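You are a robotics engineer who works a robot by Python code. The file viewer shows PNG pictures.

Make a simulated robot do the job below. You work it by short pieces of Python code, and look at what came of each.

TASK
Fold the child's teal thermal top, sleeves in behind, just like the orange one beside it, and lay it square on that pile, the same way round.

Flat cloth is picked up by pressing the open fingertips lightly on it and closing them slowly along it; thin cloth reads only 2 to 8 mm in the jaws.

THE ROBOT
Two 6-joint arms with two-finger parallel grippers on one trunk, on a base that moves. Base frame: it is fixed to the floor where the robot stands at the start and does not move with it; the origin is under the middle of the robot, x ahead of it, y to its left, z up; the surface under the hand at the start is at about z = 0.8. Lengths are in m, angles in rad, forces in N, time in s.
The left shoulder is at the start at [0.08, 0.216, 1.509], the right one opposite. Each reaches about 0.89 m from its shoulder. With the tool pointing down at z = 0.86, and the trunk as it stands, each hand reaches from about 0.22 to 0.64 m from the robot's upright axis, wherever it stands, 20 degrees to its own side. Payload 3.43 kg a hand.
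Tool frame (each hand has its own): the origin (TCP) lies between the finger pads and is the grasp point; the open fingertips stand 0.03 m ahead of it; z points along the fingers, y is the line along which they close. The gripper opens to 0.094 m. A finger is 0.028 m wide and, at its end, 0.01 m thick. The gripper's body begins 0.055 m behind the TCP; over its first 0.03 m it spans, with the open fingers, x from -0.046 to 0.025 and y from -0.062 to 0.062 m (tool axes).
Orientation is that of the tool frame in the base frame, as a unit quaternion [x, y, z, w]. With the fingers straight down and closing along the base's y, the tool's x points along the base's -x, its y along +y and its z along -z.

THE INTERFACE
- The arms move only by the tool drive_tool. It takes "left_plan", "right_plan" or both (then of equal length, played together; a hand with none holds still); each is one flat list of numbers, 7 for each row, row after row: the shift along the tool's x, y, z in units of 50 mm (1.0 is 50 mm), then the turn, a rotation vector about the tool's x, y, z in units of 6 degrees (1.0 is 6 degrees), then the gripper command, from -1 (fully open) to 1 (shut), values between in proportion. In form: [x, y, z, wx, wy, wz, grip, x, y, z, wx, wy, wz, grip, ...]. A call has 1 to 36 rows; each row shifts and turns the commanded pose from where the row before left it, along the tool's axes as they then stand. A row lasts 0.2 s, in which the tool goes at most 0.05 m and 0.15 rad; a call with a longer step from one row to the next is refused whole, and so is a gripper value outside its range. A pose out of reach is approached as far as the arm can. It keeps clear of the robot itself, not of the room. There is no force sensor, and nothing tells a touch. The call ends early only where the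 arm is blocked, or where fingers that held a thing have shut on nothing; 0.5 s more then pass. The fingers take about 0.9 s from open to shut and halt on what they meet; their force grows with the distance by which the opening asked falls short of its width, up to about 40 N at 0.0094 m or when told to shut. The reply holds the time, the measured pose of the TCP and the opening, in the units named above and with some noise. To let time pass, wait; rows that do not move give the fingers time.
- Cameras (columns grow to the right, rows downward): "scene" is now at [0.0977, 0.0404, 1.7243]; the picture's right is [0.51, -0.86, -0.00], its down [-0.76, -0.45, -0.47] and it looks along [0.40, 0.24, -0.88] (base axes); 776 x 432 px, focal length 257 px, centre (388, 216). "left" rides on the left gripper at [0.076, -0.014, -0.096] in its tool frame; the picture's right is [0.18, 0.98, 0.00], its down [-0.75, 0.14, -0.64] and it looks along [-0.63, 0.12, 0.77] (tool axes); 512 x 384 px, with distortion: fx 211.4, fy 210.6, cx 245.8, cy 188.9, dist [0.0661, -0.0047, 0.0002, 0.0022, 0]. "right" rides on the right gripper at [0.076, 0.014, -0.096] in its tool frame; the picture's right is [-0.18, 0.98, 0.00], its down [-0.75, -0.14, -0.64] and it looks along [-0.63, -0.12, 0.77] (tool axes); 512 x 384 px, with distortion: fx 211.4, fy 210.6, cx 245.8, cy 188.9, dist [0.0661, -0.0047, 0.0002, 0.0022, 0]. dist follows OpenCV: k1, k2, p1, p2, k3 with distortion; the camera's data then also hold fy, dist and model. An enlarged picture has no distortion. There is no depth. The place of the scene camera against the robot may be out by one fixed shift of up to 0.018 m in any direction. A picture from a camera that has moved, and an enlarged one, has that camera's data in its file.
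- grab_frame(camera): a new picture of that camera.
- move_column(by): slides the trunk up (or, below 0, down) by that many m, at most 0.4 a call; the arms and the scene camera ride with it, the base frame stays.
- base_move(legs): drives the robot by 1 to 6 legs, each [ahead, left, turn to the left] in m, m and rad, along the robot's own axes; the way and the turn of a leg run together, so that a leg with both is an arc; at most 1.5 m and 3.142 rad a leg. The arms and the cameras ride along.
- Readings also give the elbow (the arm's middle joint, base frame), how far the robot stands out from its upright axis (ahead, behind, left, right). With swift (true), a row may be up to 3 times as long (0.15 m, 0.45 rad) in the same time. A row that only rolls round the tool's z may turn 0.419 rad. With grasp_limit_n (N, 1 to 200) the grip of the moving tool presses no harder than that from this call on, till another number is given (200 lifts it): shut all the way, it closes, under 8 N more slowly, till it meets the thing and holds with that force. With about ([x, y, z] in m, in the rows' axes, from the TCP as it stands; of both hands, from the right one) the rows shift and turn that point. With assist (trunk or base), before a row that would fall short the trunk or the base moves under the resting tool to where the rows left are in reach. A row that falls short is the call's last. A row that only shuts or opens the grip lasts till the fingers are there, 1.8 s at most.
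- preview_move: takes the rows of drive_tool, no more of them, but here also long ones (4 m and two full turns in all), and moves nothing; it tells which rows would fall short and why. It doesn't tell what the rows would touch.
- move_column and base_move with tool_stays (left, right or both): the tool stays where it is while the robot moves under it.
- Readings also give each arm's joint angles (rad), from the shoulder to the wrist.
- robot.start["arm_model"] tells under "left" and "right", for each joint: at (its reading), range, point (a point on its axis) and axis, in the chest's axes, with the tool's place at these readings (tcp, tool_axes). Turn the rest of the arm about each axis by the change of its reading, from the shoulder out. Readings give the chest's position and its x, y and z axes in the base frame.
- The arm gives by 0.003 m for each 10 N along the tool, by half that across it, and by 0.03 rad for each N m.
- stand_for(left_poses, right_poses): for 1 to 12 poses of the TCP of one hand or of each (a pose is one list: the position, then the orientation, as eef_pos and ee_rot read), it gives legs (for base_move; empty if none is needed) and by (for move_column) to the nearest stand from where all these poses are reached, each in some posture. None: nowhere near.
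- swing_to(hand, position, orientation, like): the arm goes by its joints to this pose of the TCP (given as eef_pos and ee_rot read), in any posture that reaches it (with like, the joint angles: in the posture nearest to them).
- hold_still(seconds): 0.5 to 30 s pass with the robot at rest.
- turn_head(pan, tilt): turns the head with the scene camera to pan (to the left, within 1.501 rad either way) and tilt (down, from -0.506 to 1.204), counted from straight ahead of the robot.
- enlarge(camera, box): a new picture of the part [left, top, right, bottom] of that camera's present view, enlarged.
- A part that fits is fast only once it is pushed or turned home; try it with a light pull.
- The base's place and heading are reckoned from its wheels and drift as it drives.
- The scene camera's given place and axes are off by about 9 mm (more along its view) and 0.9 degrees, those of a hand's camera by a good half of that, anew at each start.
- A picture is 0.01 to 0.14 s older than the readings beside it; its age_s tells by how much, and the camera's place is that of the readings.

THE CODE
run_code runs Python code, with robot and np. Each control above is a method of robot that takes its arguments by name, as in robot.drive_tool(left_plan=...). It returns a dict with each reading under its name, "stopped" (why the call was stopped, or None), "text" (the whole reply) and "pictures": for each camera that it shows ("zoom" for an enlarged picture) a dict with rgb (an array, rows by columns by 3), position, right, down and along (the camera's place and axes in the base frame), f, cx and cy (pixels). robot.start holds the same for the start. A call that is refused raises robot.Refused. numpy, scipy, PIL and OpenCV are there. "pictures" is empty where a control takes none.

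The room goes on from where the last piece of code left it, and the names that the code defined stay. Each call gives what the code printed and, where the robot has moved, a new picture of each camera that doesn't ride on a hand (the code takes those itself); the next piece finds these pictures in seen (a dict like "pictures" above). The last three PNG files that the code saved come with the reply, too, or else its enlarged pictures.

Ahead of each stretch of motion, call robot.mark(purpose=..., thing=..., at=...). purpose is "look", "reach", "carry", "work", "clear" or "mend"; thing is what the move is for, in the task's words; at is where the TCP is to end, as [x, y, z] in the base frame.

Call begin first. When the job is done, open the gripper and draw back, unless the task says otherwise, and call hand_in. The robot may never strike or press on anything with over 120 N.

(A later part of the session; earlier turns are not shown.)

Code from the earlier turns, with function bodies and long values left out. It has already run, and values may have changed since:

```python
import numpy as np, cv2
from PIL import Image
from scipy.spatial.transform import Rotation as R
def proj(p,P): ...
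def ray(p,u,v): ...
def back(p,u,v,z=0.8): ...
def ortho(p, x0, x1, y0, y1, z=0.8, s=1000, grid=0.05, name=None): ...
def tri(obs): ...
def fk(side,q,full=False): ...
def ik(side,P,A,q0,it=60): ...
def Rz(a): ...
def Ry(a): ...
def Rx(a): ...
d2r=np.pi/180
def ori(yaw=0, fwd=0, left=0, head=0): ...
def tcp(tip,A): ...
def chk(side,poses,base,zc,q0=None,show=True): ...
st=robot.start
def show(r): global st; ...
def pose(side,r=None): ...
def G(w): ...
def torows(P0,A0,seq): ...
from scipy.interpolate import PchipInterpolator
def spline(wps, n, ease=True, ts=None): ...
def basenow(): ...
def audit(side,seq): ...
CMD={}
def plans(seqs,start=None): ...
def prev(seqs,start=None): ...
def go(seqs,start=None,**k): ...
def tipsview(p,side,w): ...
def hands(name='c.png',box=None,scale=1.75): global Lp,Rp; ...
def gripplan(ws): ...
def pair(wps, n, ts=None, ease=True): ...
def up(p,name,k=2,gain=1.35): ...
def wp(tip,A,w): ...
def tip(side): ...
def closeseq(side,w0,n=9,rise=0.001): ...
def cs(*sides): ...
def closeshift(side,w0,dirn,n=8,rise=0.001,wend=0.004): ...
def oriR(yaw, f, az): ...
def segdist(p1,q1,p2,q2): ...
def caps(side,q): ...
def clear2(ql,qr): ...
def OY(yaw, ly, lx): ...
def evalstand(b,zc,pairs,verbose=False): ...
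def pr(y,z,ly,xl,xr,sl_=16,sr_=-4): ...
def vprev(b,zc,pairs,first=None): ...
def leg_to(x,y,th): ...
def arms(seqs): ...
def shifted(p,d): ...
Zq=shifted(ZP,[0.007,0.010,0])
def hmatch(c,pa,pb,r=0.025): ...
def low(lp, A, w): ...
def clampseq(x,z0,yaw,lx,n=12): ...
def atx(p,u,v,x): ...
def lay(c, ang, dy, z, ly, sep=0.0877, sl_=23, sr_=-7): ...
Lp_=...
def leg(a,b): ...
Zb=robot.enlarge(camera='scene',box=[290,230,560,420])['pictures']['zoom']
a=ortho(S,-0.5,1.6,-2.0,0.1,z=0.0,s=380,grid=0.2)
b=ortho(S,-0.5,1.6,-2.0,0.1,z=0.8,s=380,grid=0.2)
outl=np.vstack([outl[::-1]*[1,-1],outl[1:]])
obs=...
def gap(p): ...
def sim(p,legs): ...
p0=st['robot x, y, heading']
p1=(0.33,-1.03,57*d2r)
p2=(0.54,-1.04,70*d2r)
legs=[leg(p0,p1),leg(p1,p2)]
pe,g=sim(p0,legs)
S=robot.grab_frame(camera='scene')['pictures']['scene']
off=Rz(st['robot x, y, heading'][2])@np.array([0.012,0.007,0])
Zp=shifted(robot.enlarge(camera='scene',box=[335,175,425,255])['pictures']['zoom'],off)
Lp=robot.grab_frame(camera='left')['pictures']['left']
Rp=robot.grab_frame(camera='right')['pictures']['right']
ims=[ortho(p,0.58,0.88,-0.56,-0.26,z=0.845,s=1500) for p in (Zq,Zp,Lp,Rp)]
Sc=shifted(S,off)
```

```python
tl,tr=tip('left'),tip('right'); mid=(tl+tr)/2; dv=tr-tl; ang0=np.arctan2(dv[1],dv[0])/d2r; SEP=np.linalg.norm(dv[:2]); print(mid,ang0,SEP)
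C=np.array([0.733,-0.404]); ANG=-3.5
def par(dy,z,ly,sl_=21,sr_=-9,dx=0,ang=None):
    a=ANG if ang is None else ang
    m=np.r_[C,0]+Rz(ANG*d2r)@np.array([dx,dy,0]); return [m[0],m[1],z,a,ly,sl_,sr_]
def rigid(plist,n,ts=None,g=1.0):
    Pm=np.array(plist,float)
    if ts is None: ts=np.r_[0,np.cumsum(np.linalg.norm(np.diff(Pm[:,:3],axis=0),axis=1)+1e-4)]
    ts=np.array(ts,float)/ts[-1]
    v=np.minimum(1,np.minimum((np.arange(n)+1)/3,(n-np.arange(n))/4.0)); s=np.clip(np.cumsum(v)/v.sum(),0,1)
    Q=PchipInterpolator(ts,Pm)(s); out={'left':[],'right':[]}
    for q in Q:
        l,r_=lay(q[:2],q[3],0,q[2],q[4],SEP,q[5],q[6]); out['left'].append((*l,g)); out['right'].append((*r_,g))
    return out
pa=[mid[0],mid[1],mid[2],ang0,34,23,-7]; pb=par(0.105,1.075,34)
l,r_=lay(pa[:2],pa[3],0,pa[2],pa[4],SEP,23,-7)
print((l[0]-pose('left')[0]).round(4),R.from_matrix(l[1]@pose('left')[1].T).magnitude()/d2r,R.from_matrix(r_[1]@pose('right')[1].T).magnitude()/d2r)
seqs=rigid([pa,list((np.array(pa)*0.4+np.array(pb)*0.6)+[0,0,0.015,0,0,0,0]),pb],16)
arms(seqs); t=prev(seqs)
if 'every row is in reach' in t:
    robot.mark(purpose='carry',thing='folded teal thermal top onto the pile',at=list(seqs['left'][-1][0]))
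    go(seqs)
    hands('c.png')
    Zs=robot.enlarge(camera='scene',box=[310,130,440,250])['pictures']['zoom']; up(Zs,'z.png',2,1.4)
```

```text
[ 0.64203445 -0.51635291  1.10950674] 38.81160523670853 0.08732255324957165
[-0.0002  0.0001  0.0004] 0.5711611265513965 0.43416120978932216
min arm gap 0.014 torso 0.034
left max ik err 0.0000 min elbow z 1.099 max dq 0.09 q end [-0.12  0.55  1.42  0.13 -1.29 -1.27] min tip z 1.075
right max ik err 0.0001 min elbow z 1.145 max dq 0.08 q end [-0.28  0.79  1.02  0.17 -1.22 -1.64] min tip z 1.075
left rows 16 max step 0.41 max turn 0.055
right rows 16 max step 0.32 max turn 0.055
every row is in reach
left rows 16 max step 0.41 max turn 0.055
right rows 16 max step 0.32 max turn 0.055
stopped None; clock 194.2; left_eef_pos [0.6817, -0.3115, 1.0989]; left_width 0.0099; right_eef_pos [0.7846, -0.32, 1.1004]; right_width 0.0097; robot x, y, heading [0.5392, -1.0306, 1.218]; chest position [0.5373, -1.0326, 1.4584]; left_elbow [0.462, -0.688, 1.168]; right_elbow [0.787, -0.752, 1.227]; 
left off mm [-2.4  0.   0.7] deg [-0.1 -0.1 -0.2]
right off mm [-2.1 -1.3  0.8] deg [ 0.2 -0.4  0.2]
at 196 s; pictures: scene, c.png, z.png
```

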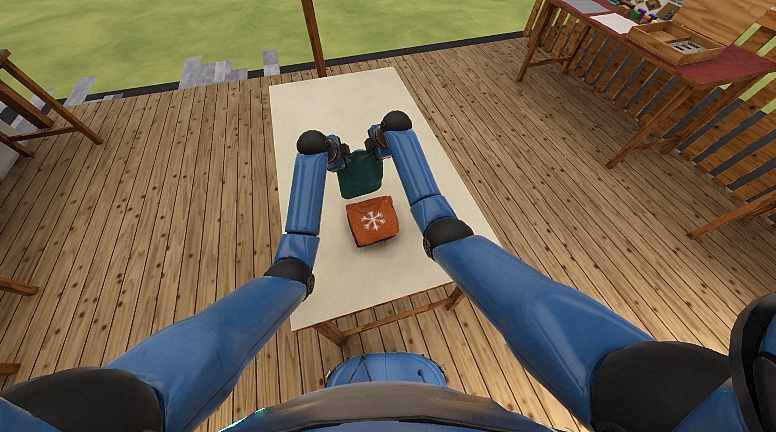

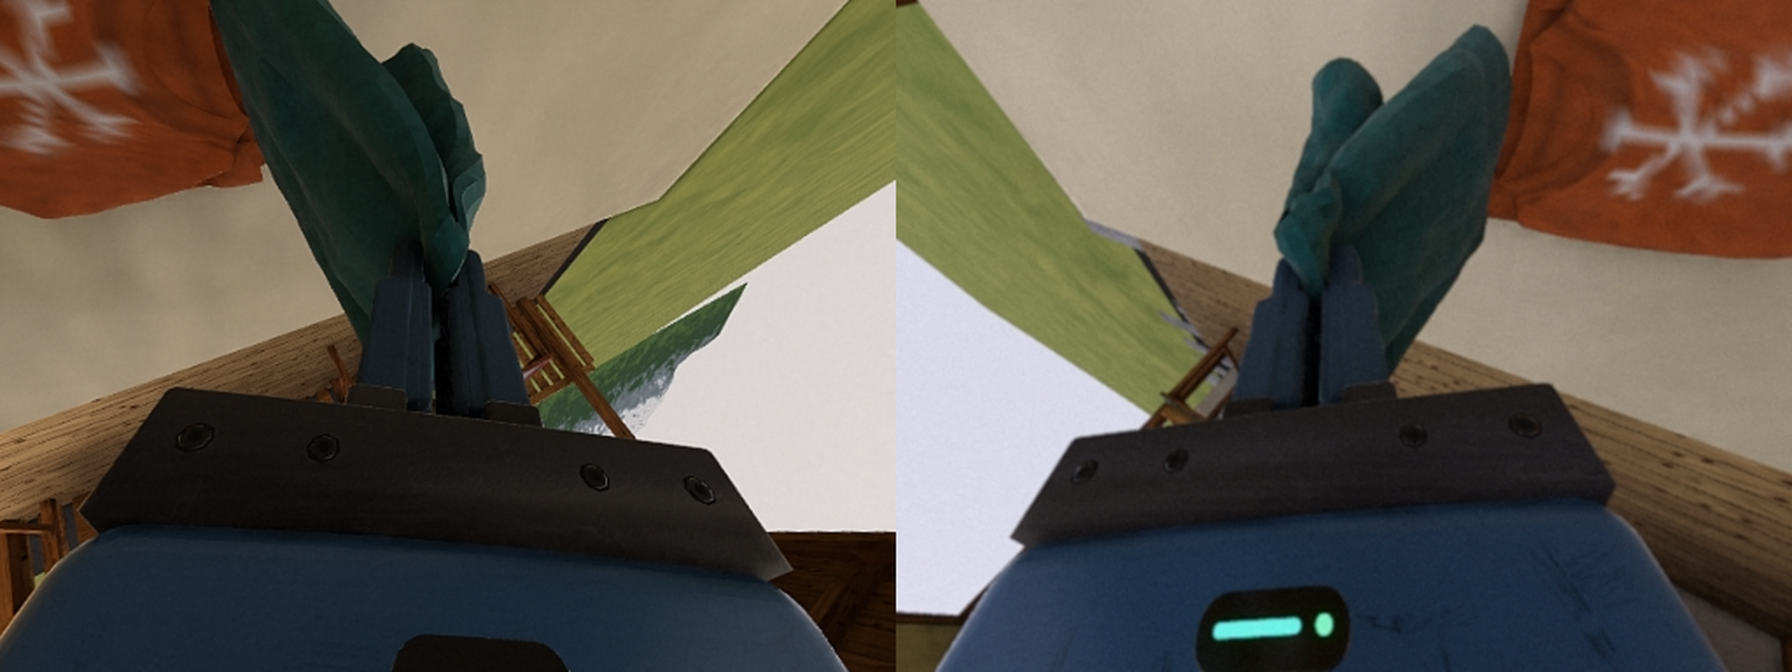

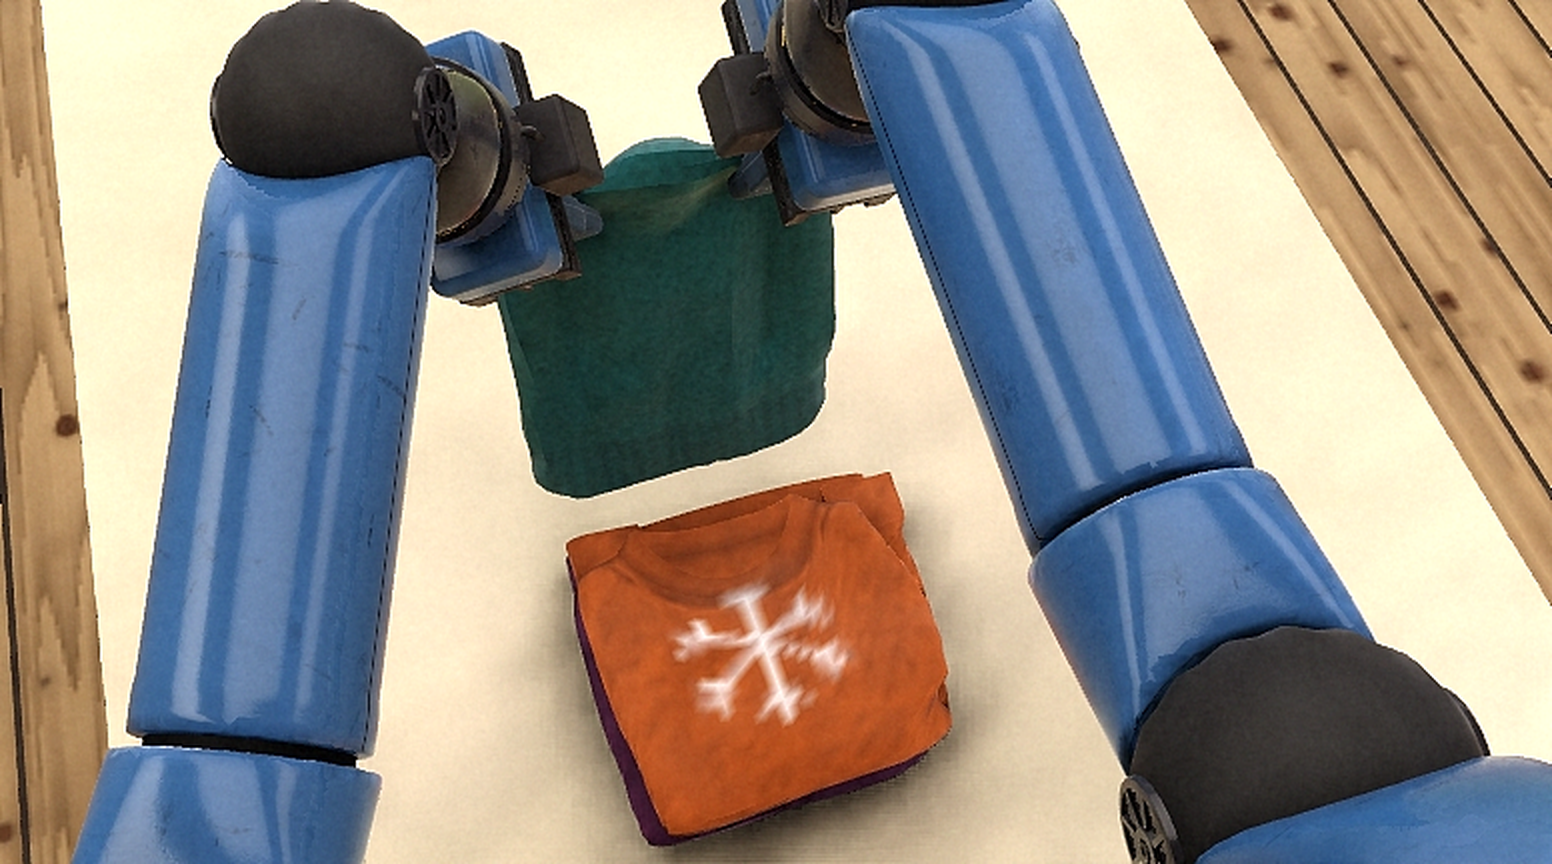

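```python
pl=[pb,par(0.098,1.025,36),par(0.055,0.99,42),par(0.0,0.95,49),par(-0.048,0.905,55),par(-0.074,0.874,58)]
seqs=rigid(pl,22)
arms(seqs); t=prev(seqs)
if 'every row is in reach' in t:
    go(seqs)
    hands('c.png')
    Zs=shifted(robot.enlarge(camera='scene',box=[325,175,425,260])['pictures']['zoom'],off); up(Zs,'z.png',2,1.4)
    ortho(Zs,0.58,0.88,-0.56,-0.24,z=0.865,s=2600,name='o.png')
```

```text
min arm gap 0.014 torso 0.036
left max ik err 0.0001 min elbow z 1.095 max dq 0.10 q end [-0.43 -0.05  1.4  -0.7  -0.41 -0.54] min tip z 0.874
right max ik err 0.0000 min elbow z 1.098 max dq 0.08 q end [-0.27  0.04  1.33  0.47 -0.4  -2.02] min tip z 0.874
left rows 22 max step 0.33 max turn 0.031
right rows 22 max step 0.33 max turn 0.031
every row is in reach
left rows 22 max step 0.33 max turn 0.031
right rows 22 max step 0.33 max turn 0.031
stopped None; clock 201.6; left_eef_pos [0.6749, -0.4984, 0.8885]; left_width 0.0098; right_eef_pos [0.774, -0.506, 0.8904]; right_width 0.0094; robot x, y, heading [0.5392, -1.0306, 1.218]; chest position [0.5372, -1.0329, 1.4584]; left_elbow [0.377, -0.869, 1.095]; right_elbow [0.771, -0.982, 1.098]; 
left off mm [ 2.2 -0.2 -0.3] deg [0.  0.2 0.2]
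right off mm [-1.2 -0.1  0.7] deg [-0.1  0.3 -0.1]
at 204 s; pictures: scene, c.png, z.png, o.png
```

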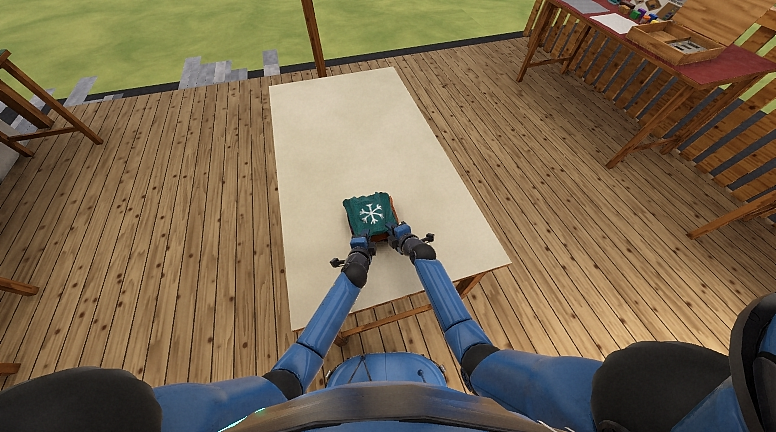

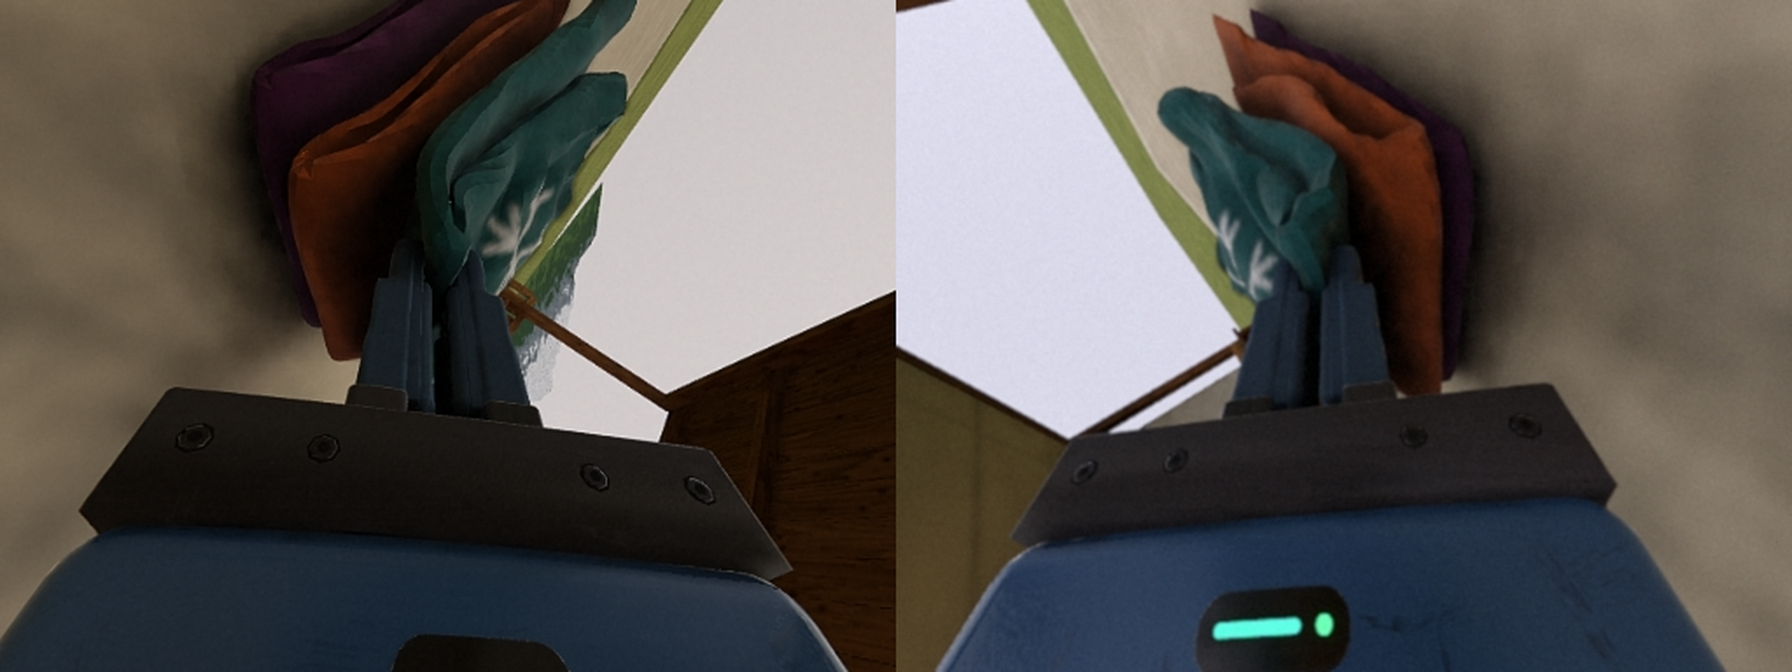

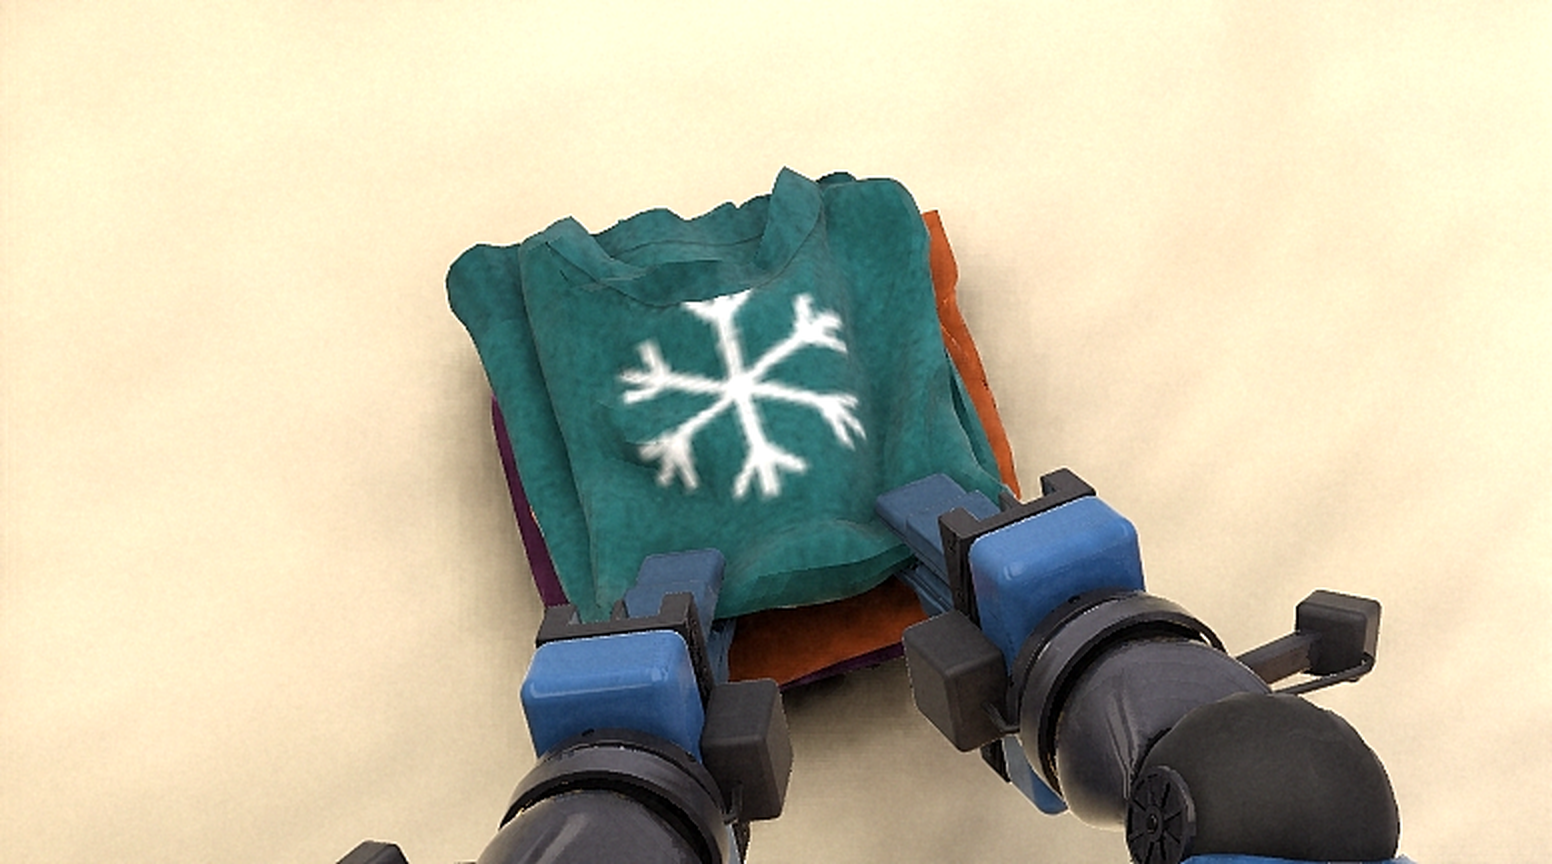

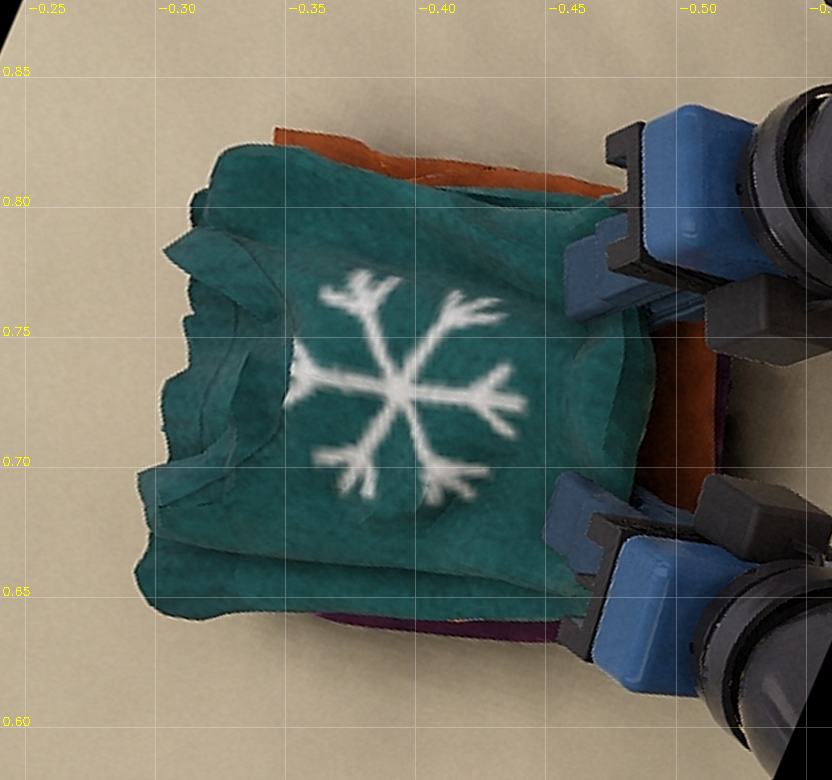

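```python
print(st['left_eef_pos'],st['right_eef_pos'],tip('left'),tip('right'))
Lp=robot.grab_frame(camera='left')['pictures']['left']; Rp=robot.grab_frame(camera='right')['pictures']['right']
zl=robot.enlarge(camera='left',box=[130,0,400,202])['pictures']['zoom']; zr=robot.enlarge(camera='right',box=[110,0,380,202])['pictures']['zoom']
up(zl,'zl.png',2,2.0); up(zr,'zr.png',2,1.7)
Zs=shifted(robot.enlarge(camera='scene',box=[335,180,412,252])['pictures']['zoom'],off); up(Zs,'z.png',2,1.5)
```

```text
[0.6749, -0.4984, 0.8885] [0.774, -0.506, 0.8904] [ 0.68697498 -0.47530192  0.87364491] [ 0.77080664 -0.48064042  0.8746935 ]
at 204 s; pictures: zl.png, zr.png, z.png
```

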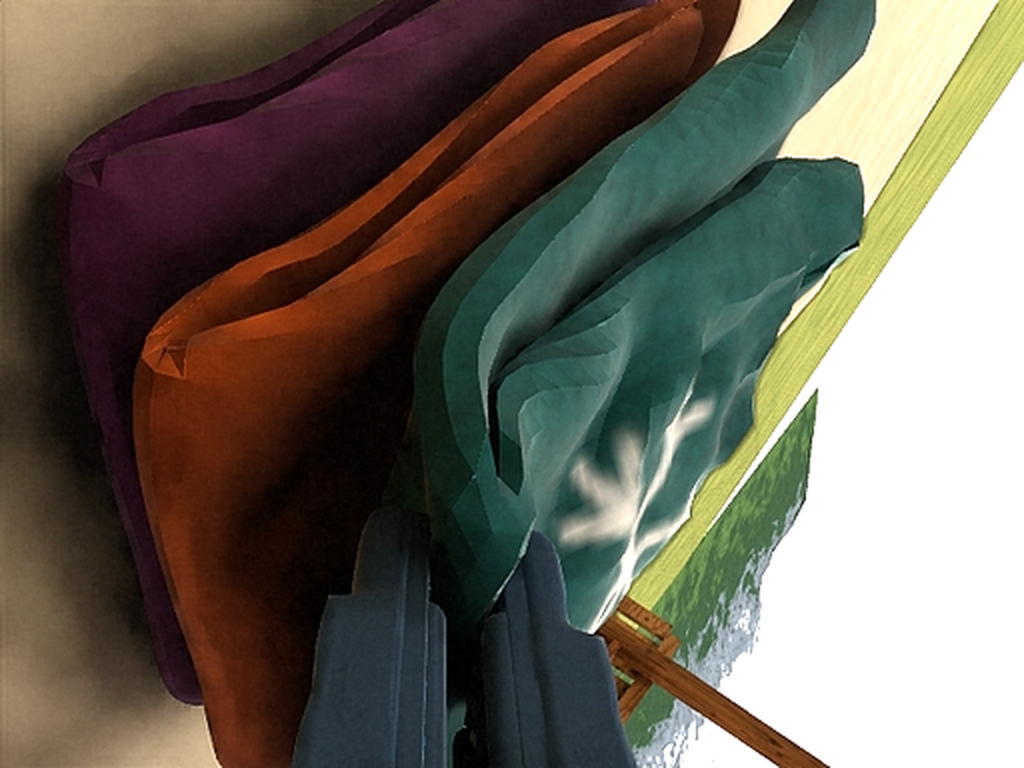

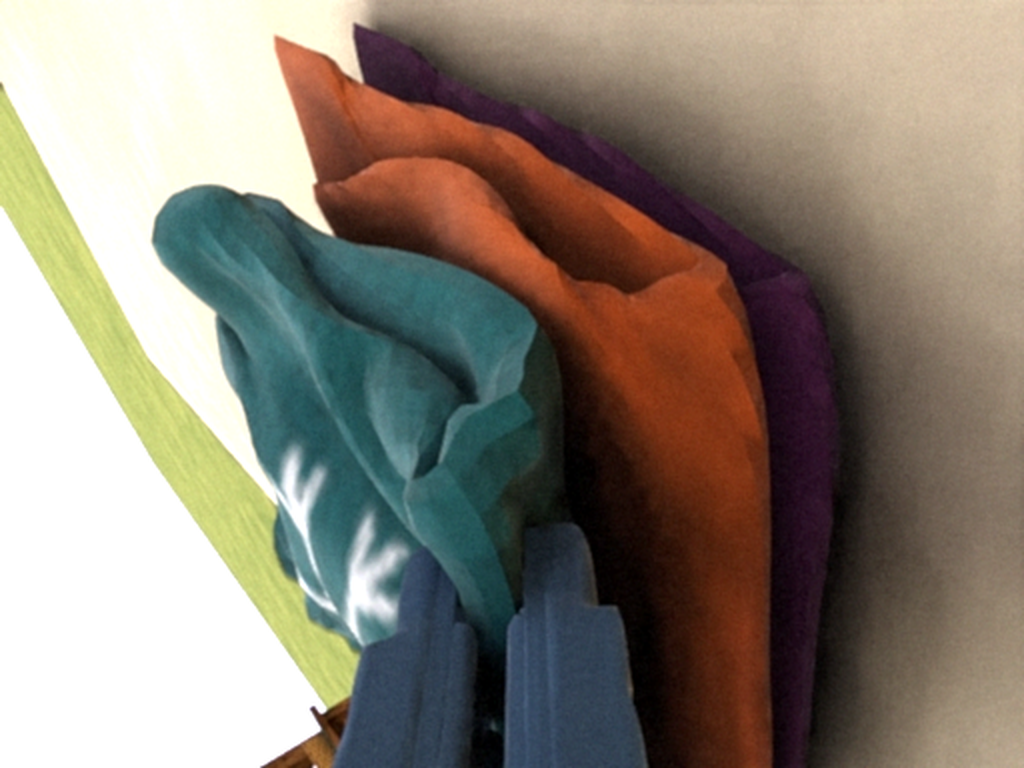

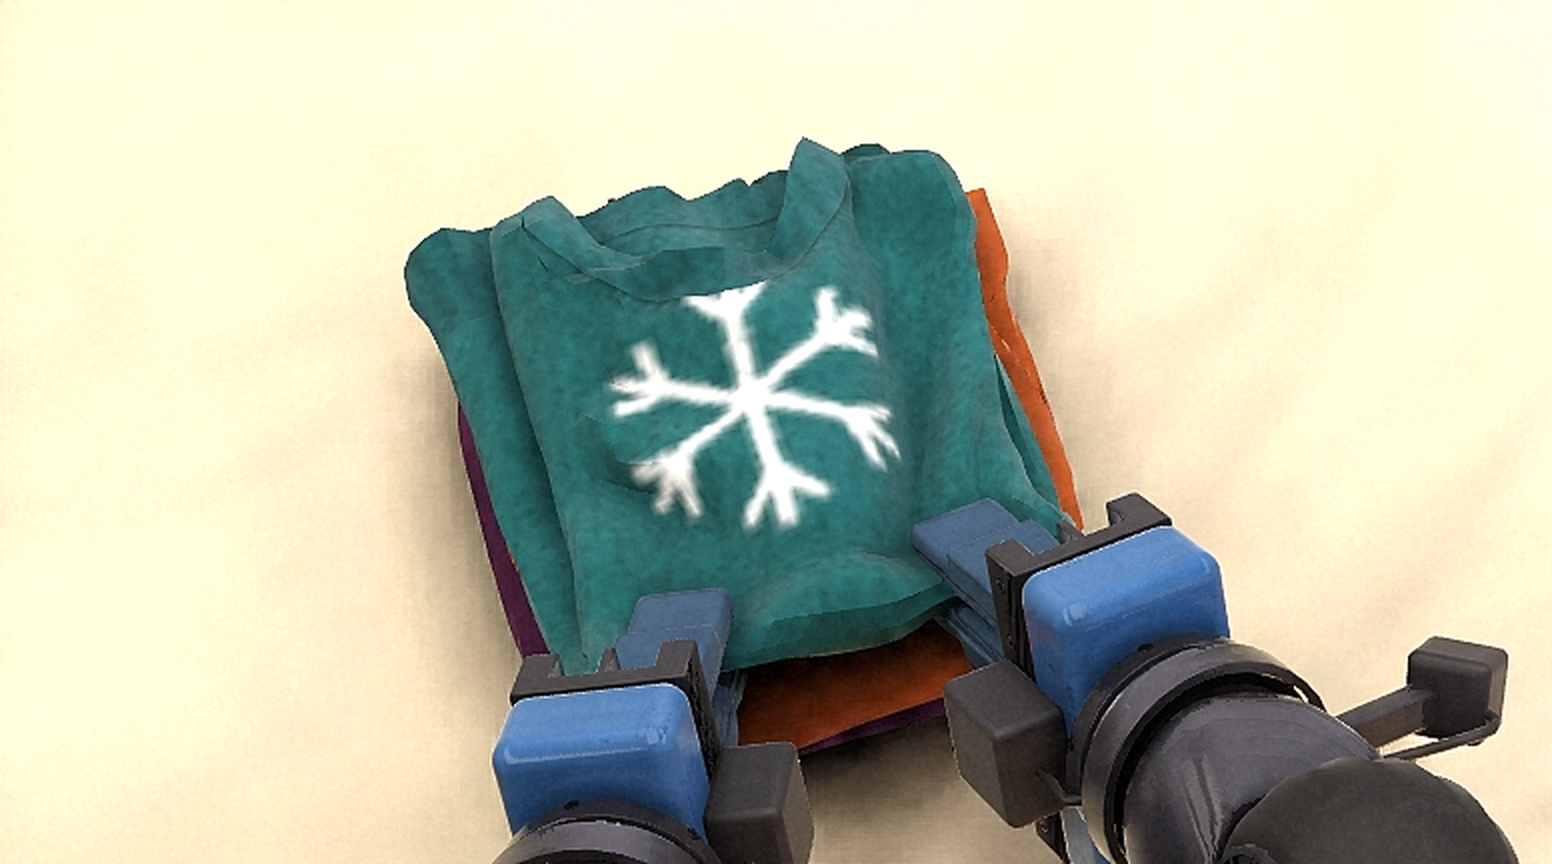

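```python
print('near lower arm fork',tri([(zl,622/2,505/2),(Zs,680/2,470/2)]))
print('far lower arm fork',tri([(zr,365/2,570/2),(Zs,868/2,425/2)]))
print('far upper arm fork',tri([(zr,298/2,497/2),(Zs,835/2,325/2)]))
print('far shoulder',tri([(zr,185/2,190/2),(Zs,945/2,160/2)]))
print('near shoulder',tri([(zl,855/2,165/2),(Zs,500/2,228/2)]))
print('near hem corner',tri([(zl,865/2,0/2),(Zs,415/2,245/2)]))
print('orange far hem corner',tri([(zr,277/2,37/2),(Zs,984/2,188/2)]))
print('fold apex',back(Zs,830/2,635/2,0.885).round(3))
a=ortho(Zs,0.60,0.86,-0.54,-0.26,z=0.88,s=2600); b=ortho(Zq,0.60,0.86,-0.54,-0.26,z=0.842,s=2600)
Image.fromarray(np.hstack([a,b])).save('o.png')
```

```text
near lower arm fork (array([ 0.6969, -0.4239,  0.8865]), array([0.0006, 0.0006]))
far lower arm fork (array([ 0.7558, -0.4304,  0.8873]), array([0.0009, 0.0009]))
far upper arm fork (array([ 0.7602, -0.3922,  0.8875]), array([0.0007, 0.0007]))
far shoulder (array([ 0.8208, -0.3347,  0.8705]), array([0.0009, 0.0009]))
near shoulder (array([ 0.6755, -0.3095,  0.8793]), array([0.0006, 0.0006]))
near hem corner (array([ 0.6513, -0.2916,  0.8601]), array([0.0011, 0.0011]))
orange far hem corner (array([ 0.8414, -0.3211,  0.8285]), array([0.0006, 0.0006]))
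fold apex [ 0.718 -0.494  0.885]
at 204 s; pictures: o.png
```

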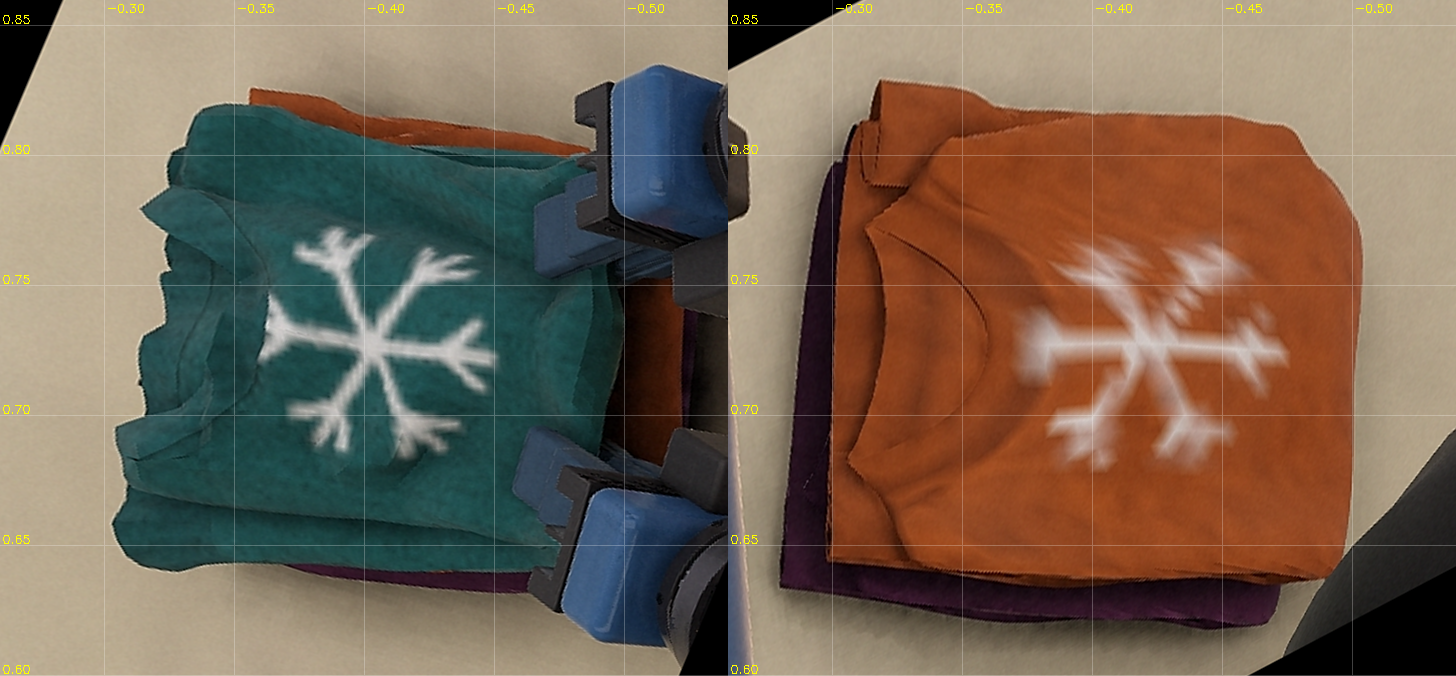

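```python
robot.mark(purpose='clear',thing='folded teal thermal top on the pile',at=[0.58,-0.62,1.0])
seqs={}
for s in ('left','right'):
    P,A,_=CMD[s]
    seqs[s]=[(P+np.array([0,0,dz]),A,G(w)) for dz,w in [(0.003,0.02),(0.006,0.028),(0.0075,0.028),(0.0078,0.028),(0.008,0.028)]]
go(seqs,start=cs('left','right'))
seqs={}
for s,dx,Aend in (('left',-0.10,OY(-10,42,12)),('right',0.07,OY(180,42,0))):
    P,A,_=CMD[s]
    P1=P-0.036*A[:,2]+np.array([0,0,-0.006])
    seqs[s]=spline([(P,A,G(.028)),(P1,A,G(.032)),(P1+np.array([dx*0.4,-0.04,0.035]),A,G(.06)),(P1+np.array([dx,-0.075,0.09]),Aend,-1)],16,ts=[0,1.3,2.3,3.4])
arms(seqs); t=prev(seqs,start=cs('left','right'))
if 'every row is in reach' in t and min(st['left_width'],st['right_width'])>0.022:
    go(seqs,start=cs('left','right'))
    hands('c.png')
    Zs=shifted(robot.enlarge(camera='scene',box=[335,180,412,255])['pictures']['zoom'],off); up(Zs,'z.png',2,1.4)
    a=ortho(Zs,0.60,0.86,-0.55,-0.26,z=0.875,s=2600); b=ortho(Zq,0.60,0.86,-0.55,-0.26,z=0.842,s=2600)
    Image.fromarray(np.hstack([a,b])).save('o.png')
```

```text
left rows 5 max step 0.06 max turn 0.000
right rows 5 max step 0.06 max turn 0.000
stopped None; clock 204.9; left_eef_pos [0.675, -0.498, 0.8971]; left_width 0.0279; right_eef_pos [0.7741, -0.5061, 0.8981]; right_width 0.0284; robot x, y, heading [0.5392, -1.0306, 1.218]; chest position [0.5373, -1.0329, 1.4584]; left_elbow [0.376, -0.871, 1.095]; right_elbow [0.771, -0.985, 1.097]; 
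left off mm [2.3 0.2 0.3] deg [0.  0.2 0.2]
right off mm [-1.1 -0.2  0.4] deg [-0.1  0.3 -0.3]
min arm gap 0.014 torso 0.030
left max ik err 0.0001 min elbow z 1.094 max dq 0.13 q end [-0.45 -0.39  2.2  -0.37 -1.14 -0.99] min tip z 0.882
right max ik err 0.0001 min elbow z 1.094 max dq 0.12 q end [-0.07 -0.15  2.02  0.2  -1.16 -1.86] min tip z 0.882
left rows 16 max step 0.40 max turn 0.072
right rows 16 max step 0.35 max turn 0.066
every row is in reach
left rows 16 max step 0.40 max turn 0.072
right rows 16 max step 0.35 max turn 0.066
stopped None; clock 209.2; left_eef_pos [0.5608, -0.6008, 0.9979]; left_width 0.0917; right_eef_pos [0.8473, -0.6117, 1.0012]; right_width 0.0939; robot x, y, heading [0.5392, -1.0306, 1.218]; chest position [0.5372, -1.0332, 1.4584]; left_elbow [0.288, -0.954, 1.109]; right_elbow [0.762, -1.052, 1.095]; 
left off mm [ 2.7  0.1 -0.8] deg [ 0.2 -0.1 -0. ]
right off mm [-1.7 -0.4  0.7] deg [ 0.1  0.4 -0.3]
at 209 s; pictures: scene, c.png, z.png, o.png
```

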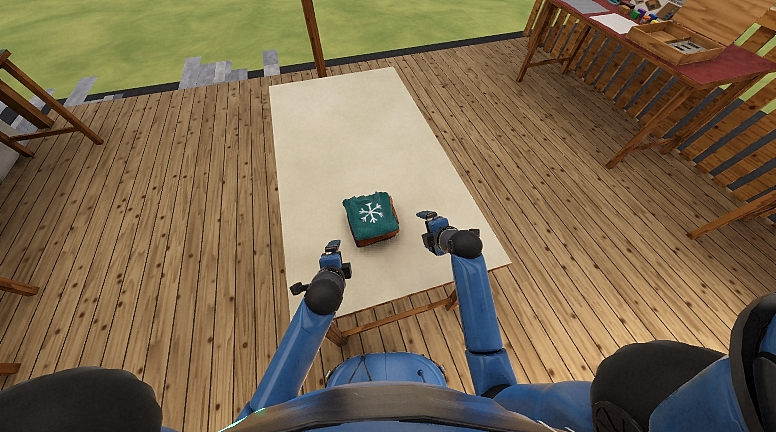

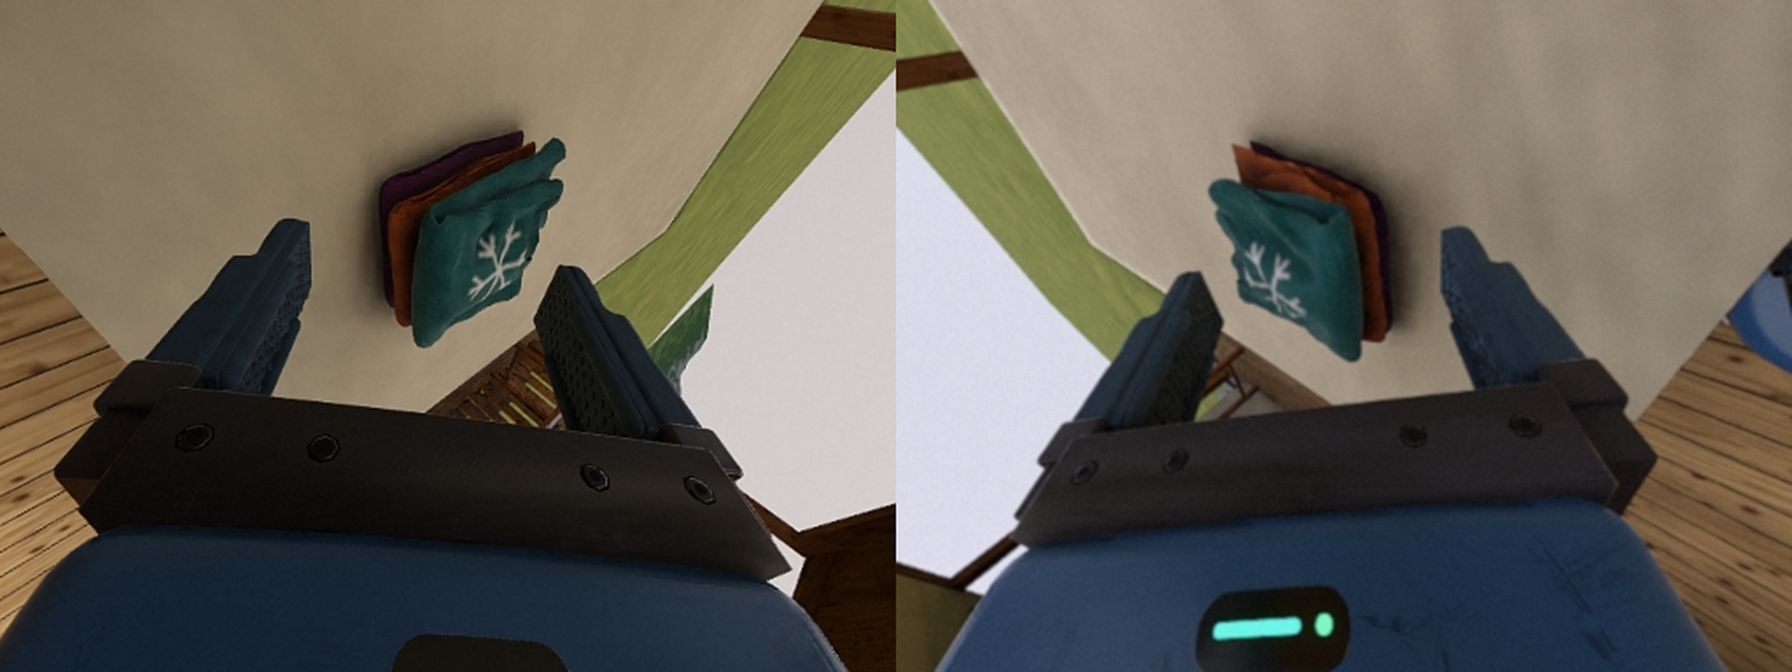

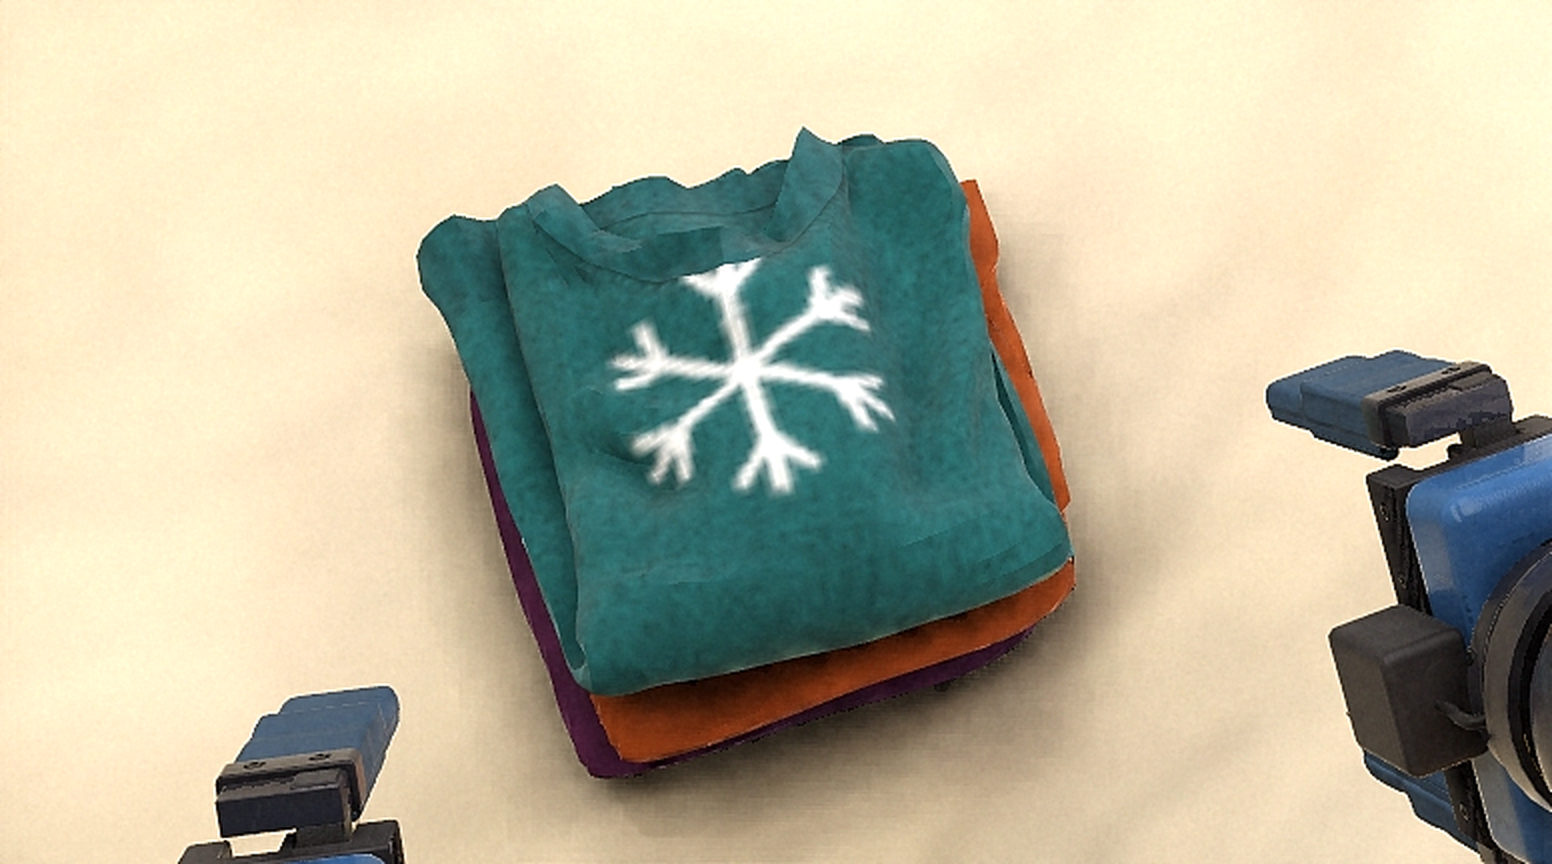

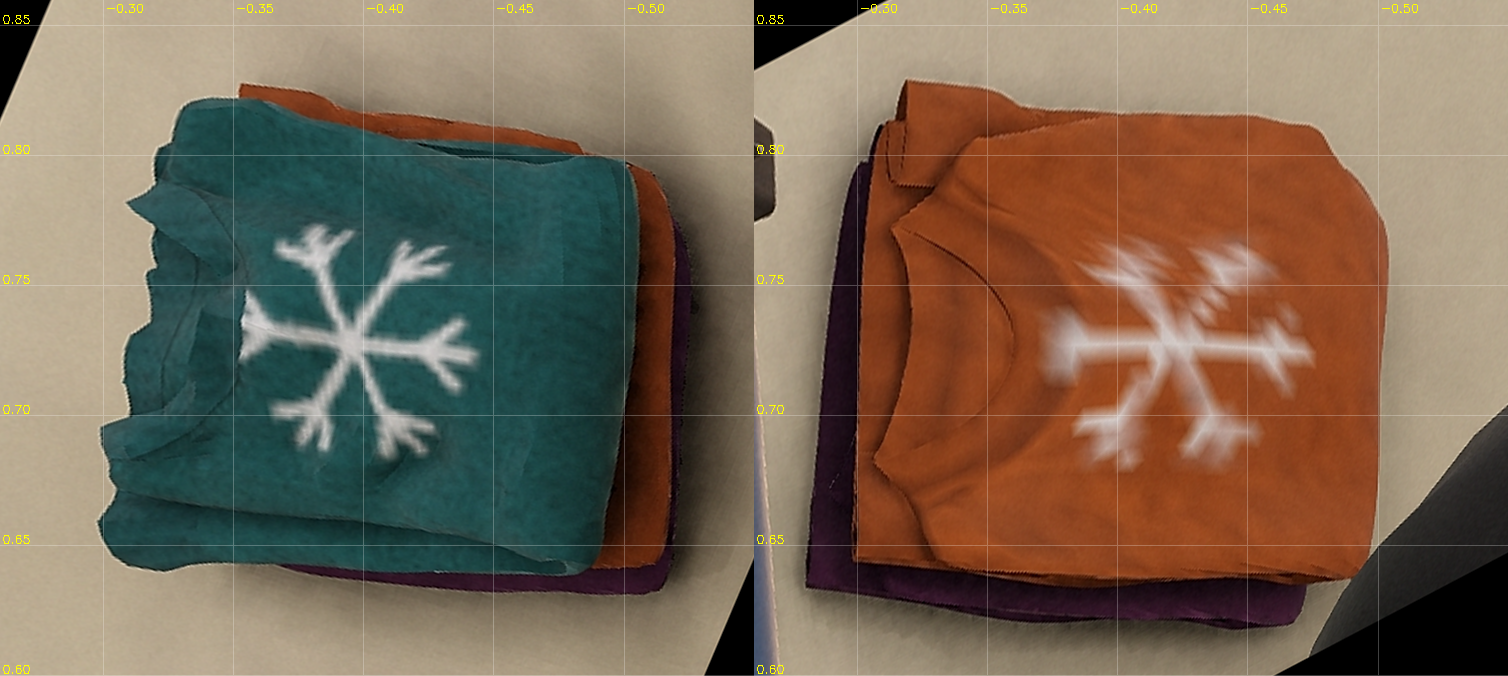

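```python
Zf=shifted(robot.enlarge(camera='scene',box=[335,180,412,255])['pictures']['zoom'],off)
def rect(p,z,kind):
    im=ortho(p,0.58,0.88,-0.57,-0.24,z=z,s=2000,grid=0).astype(int); r_,g_,b_=im[...,0],im[...,1],im[...,2]
    m=(g_>r_+12) if kind=='teal' else ((r_>g_+40)&(g_>b_+10))
    m=cv2.morphologyEx(m.astype(np.uint8),cv2.MORPH_OPEN,np.ones((5,5),np.uint8))
    c=max(cv2.findContours(m,cv2.RETR_EXTERNAL,cv2.CHAIN_APPROX_NONE)[0],key=cv2.contourArea)
    (cu,cv_),(w,h),a=cv2.minAreaRect(c)
    print(kind,'centre',round(0.88-cv_/2000,3),round(-0.24-cu/2000,3),'size',round(w/2000,3),round(h/2000,3),'angle',round(a,1),'fill',round(cv2.contourArea(c)/w/h,2))
rect(Zs,0.872,'teal'); rect(Zf,0.872,'teal'); rect(Zq,0.842,'orange')
zl=robot.enlarge(camera='left',box=[180,55,380,205])['pictures']['zoom']; zr=robot.enlarge(camera='right',box=[130,60,330,210])['pictures']['zoom']
up(zl,'zl.png',2,1.8); up(zr,'zr.png',2,1.5)
```

```text
teal centre 0.724 -0.401 size 0.199 0.184 angle 7.2 fill 0.87
teal centre 0.724 -0.401 size 0.199 0.184 angle 7.2 fill 0.87
orange centre 0.73 -0.401 size 0.202 0.19 angle 2.8 fill 0.91
at 209 s; pictures: zl.png, zr.png
```

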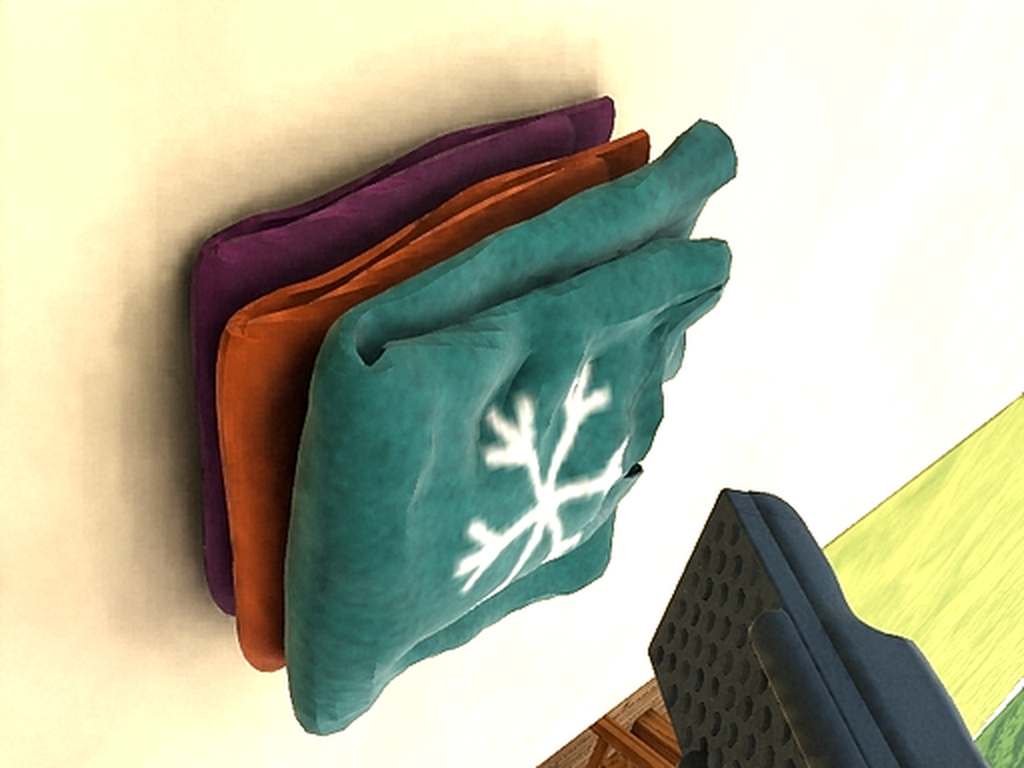

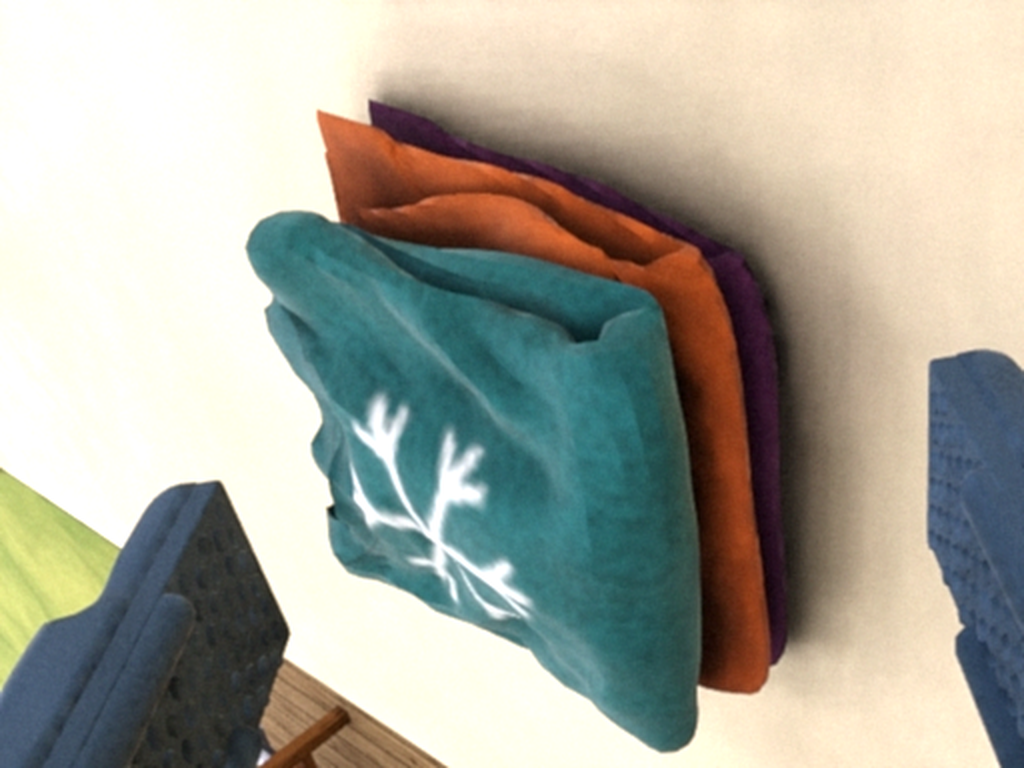

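Request:
hand_in()

```text
Handed in.
```

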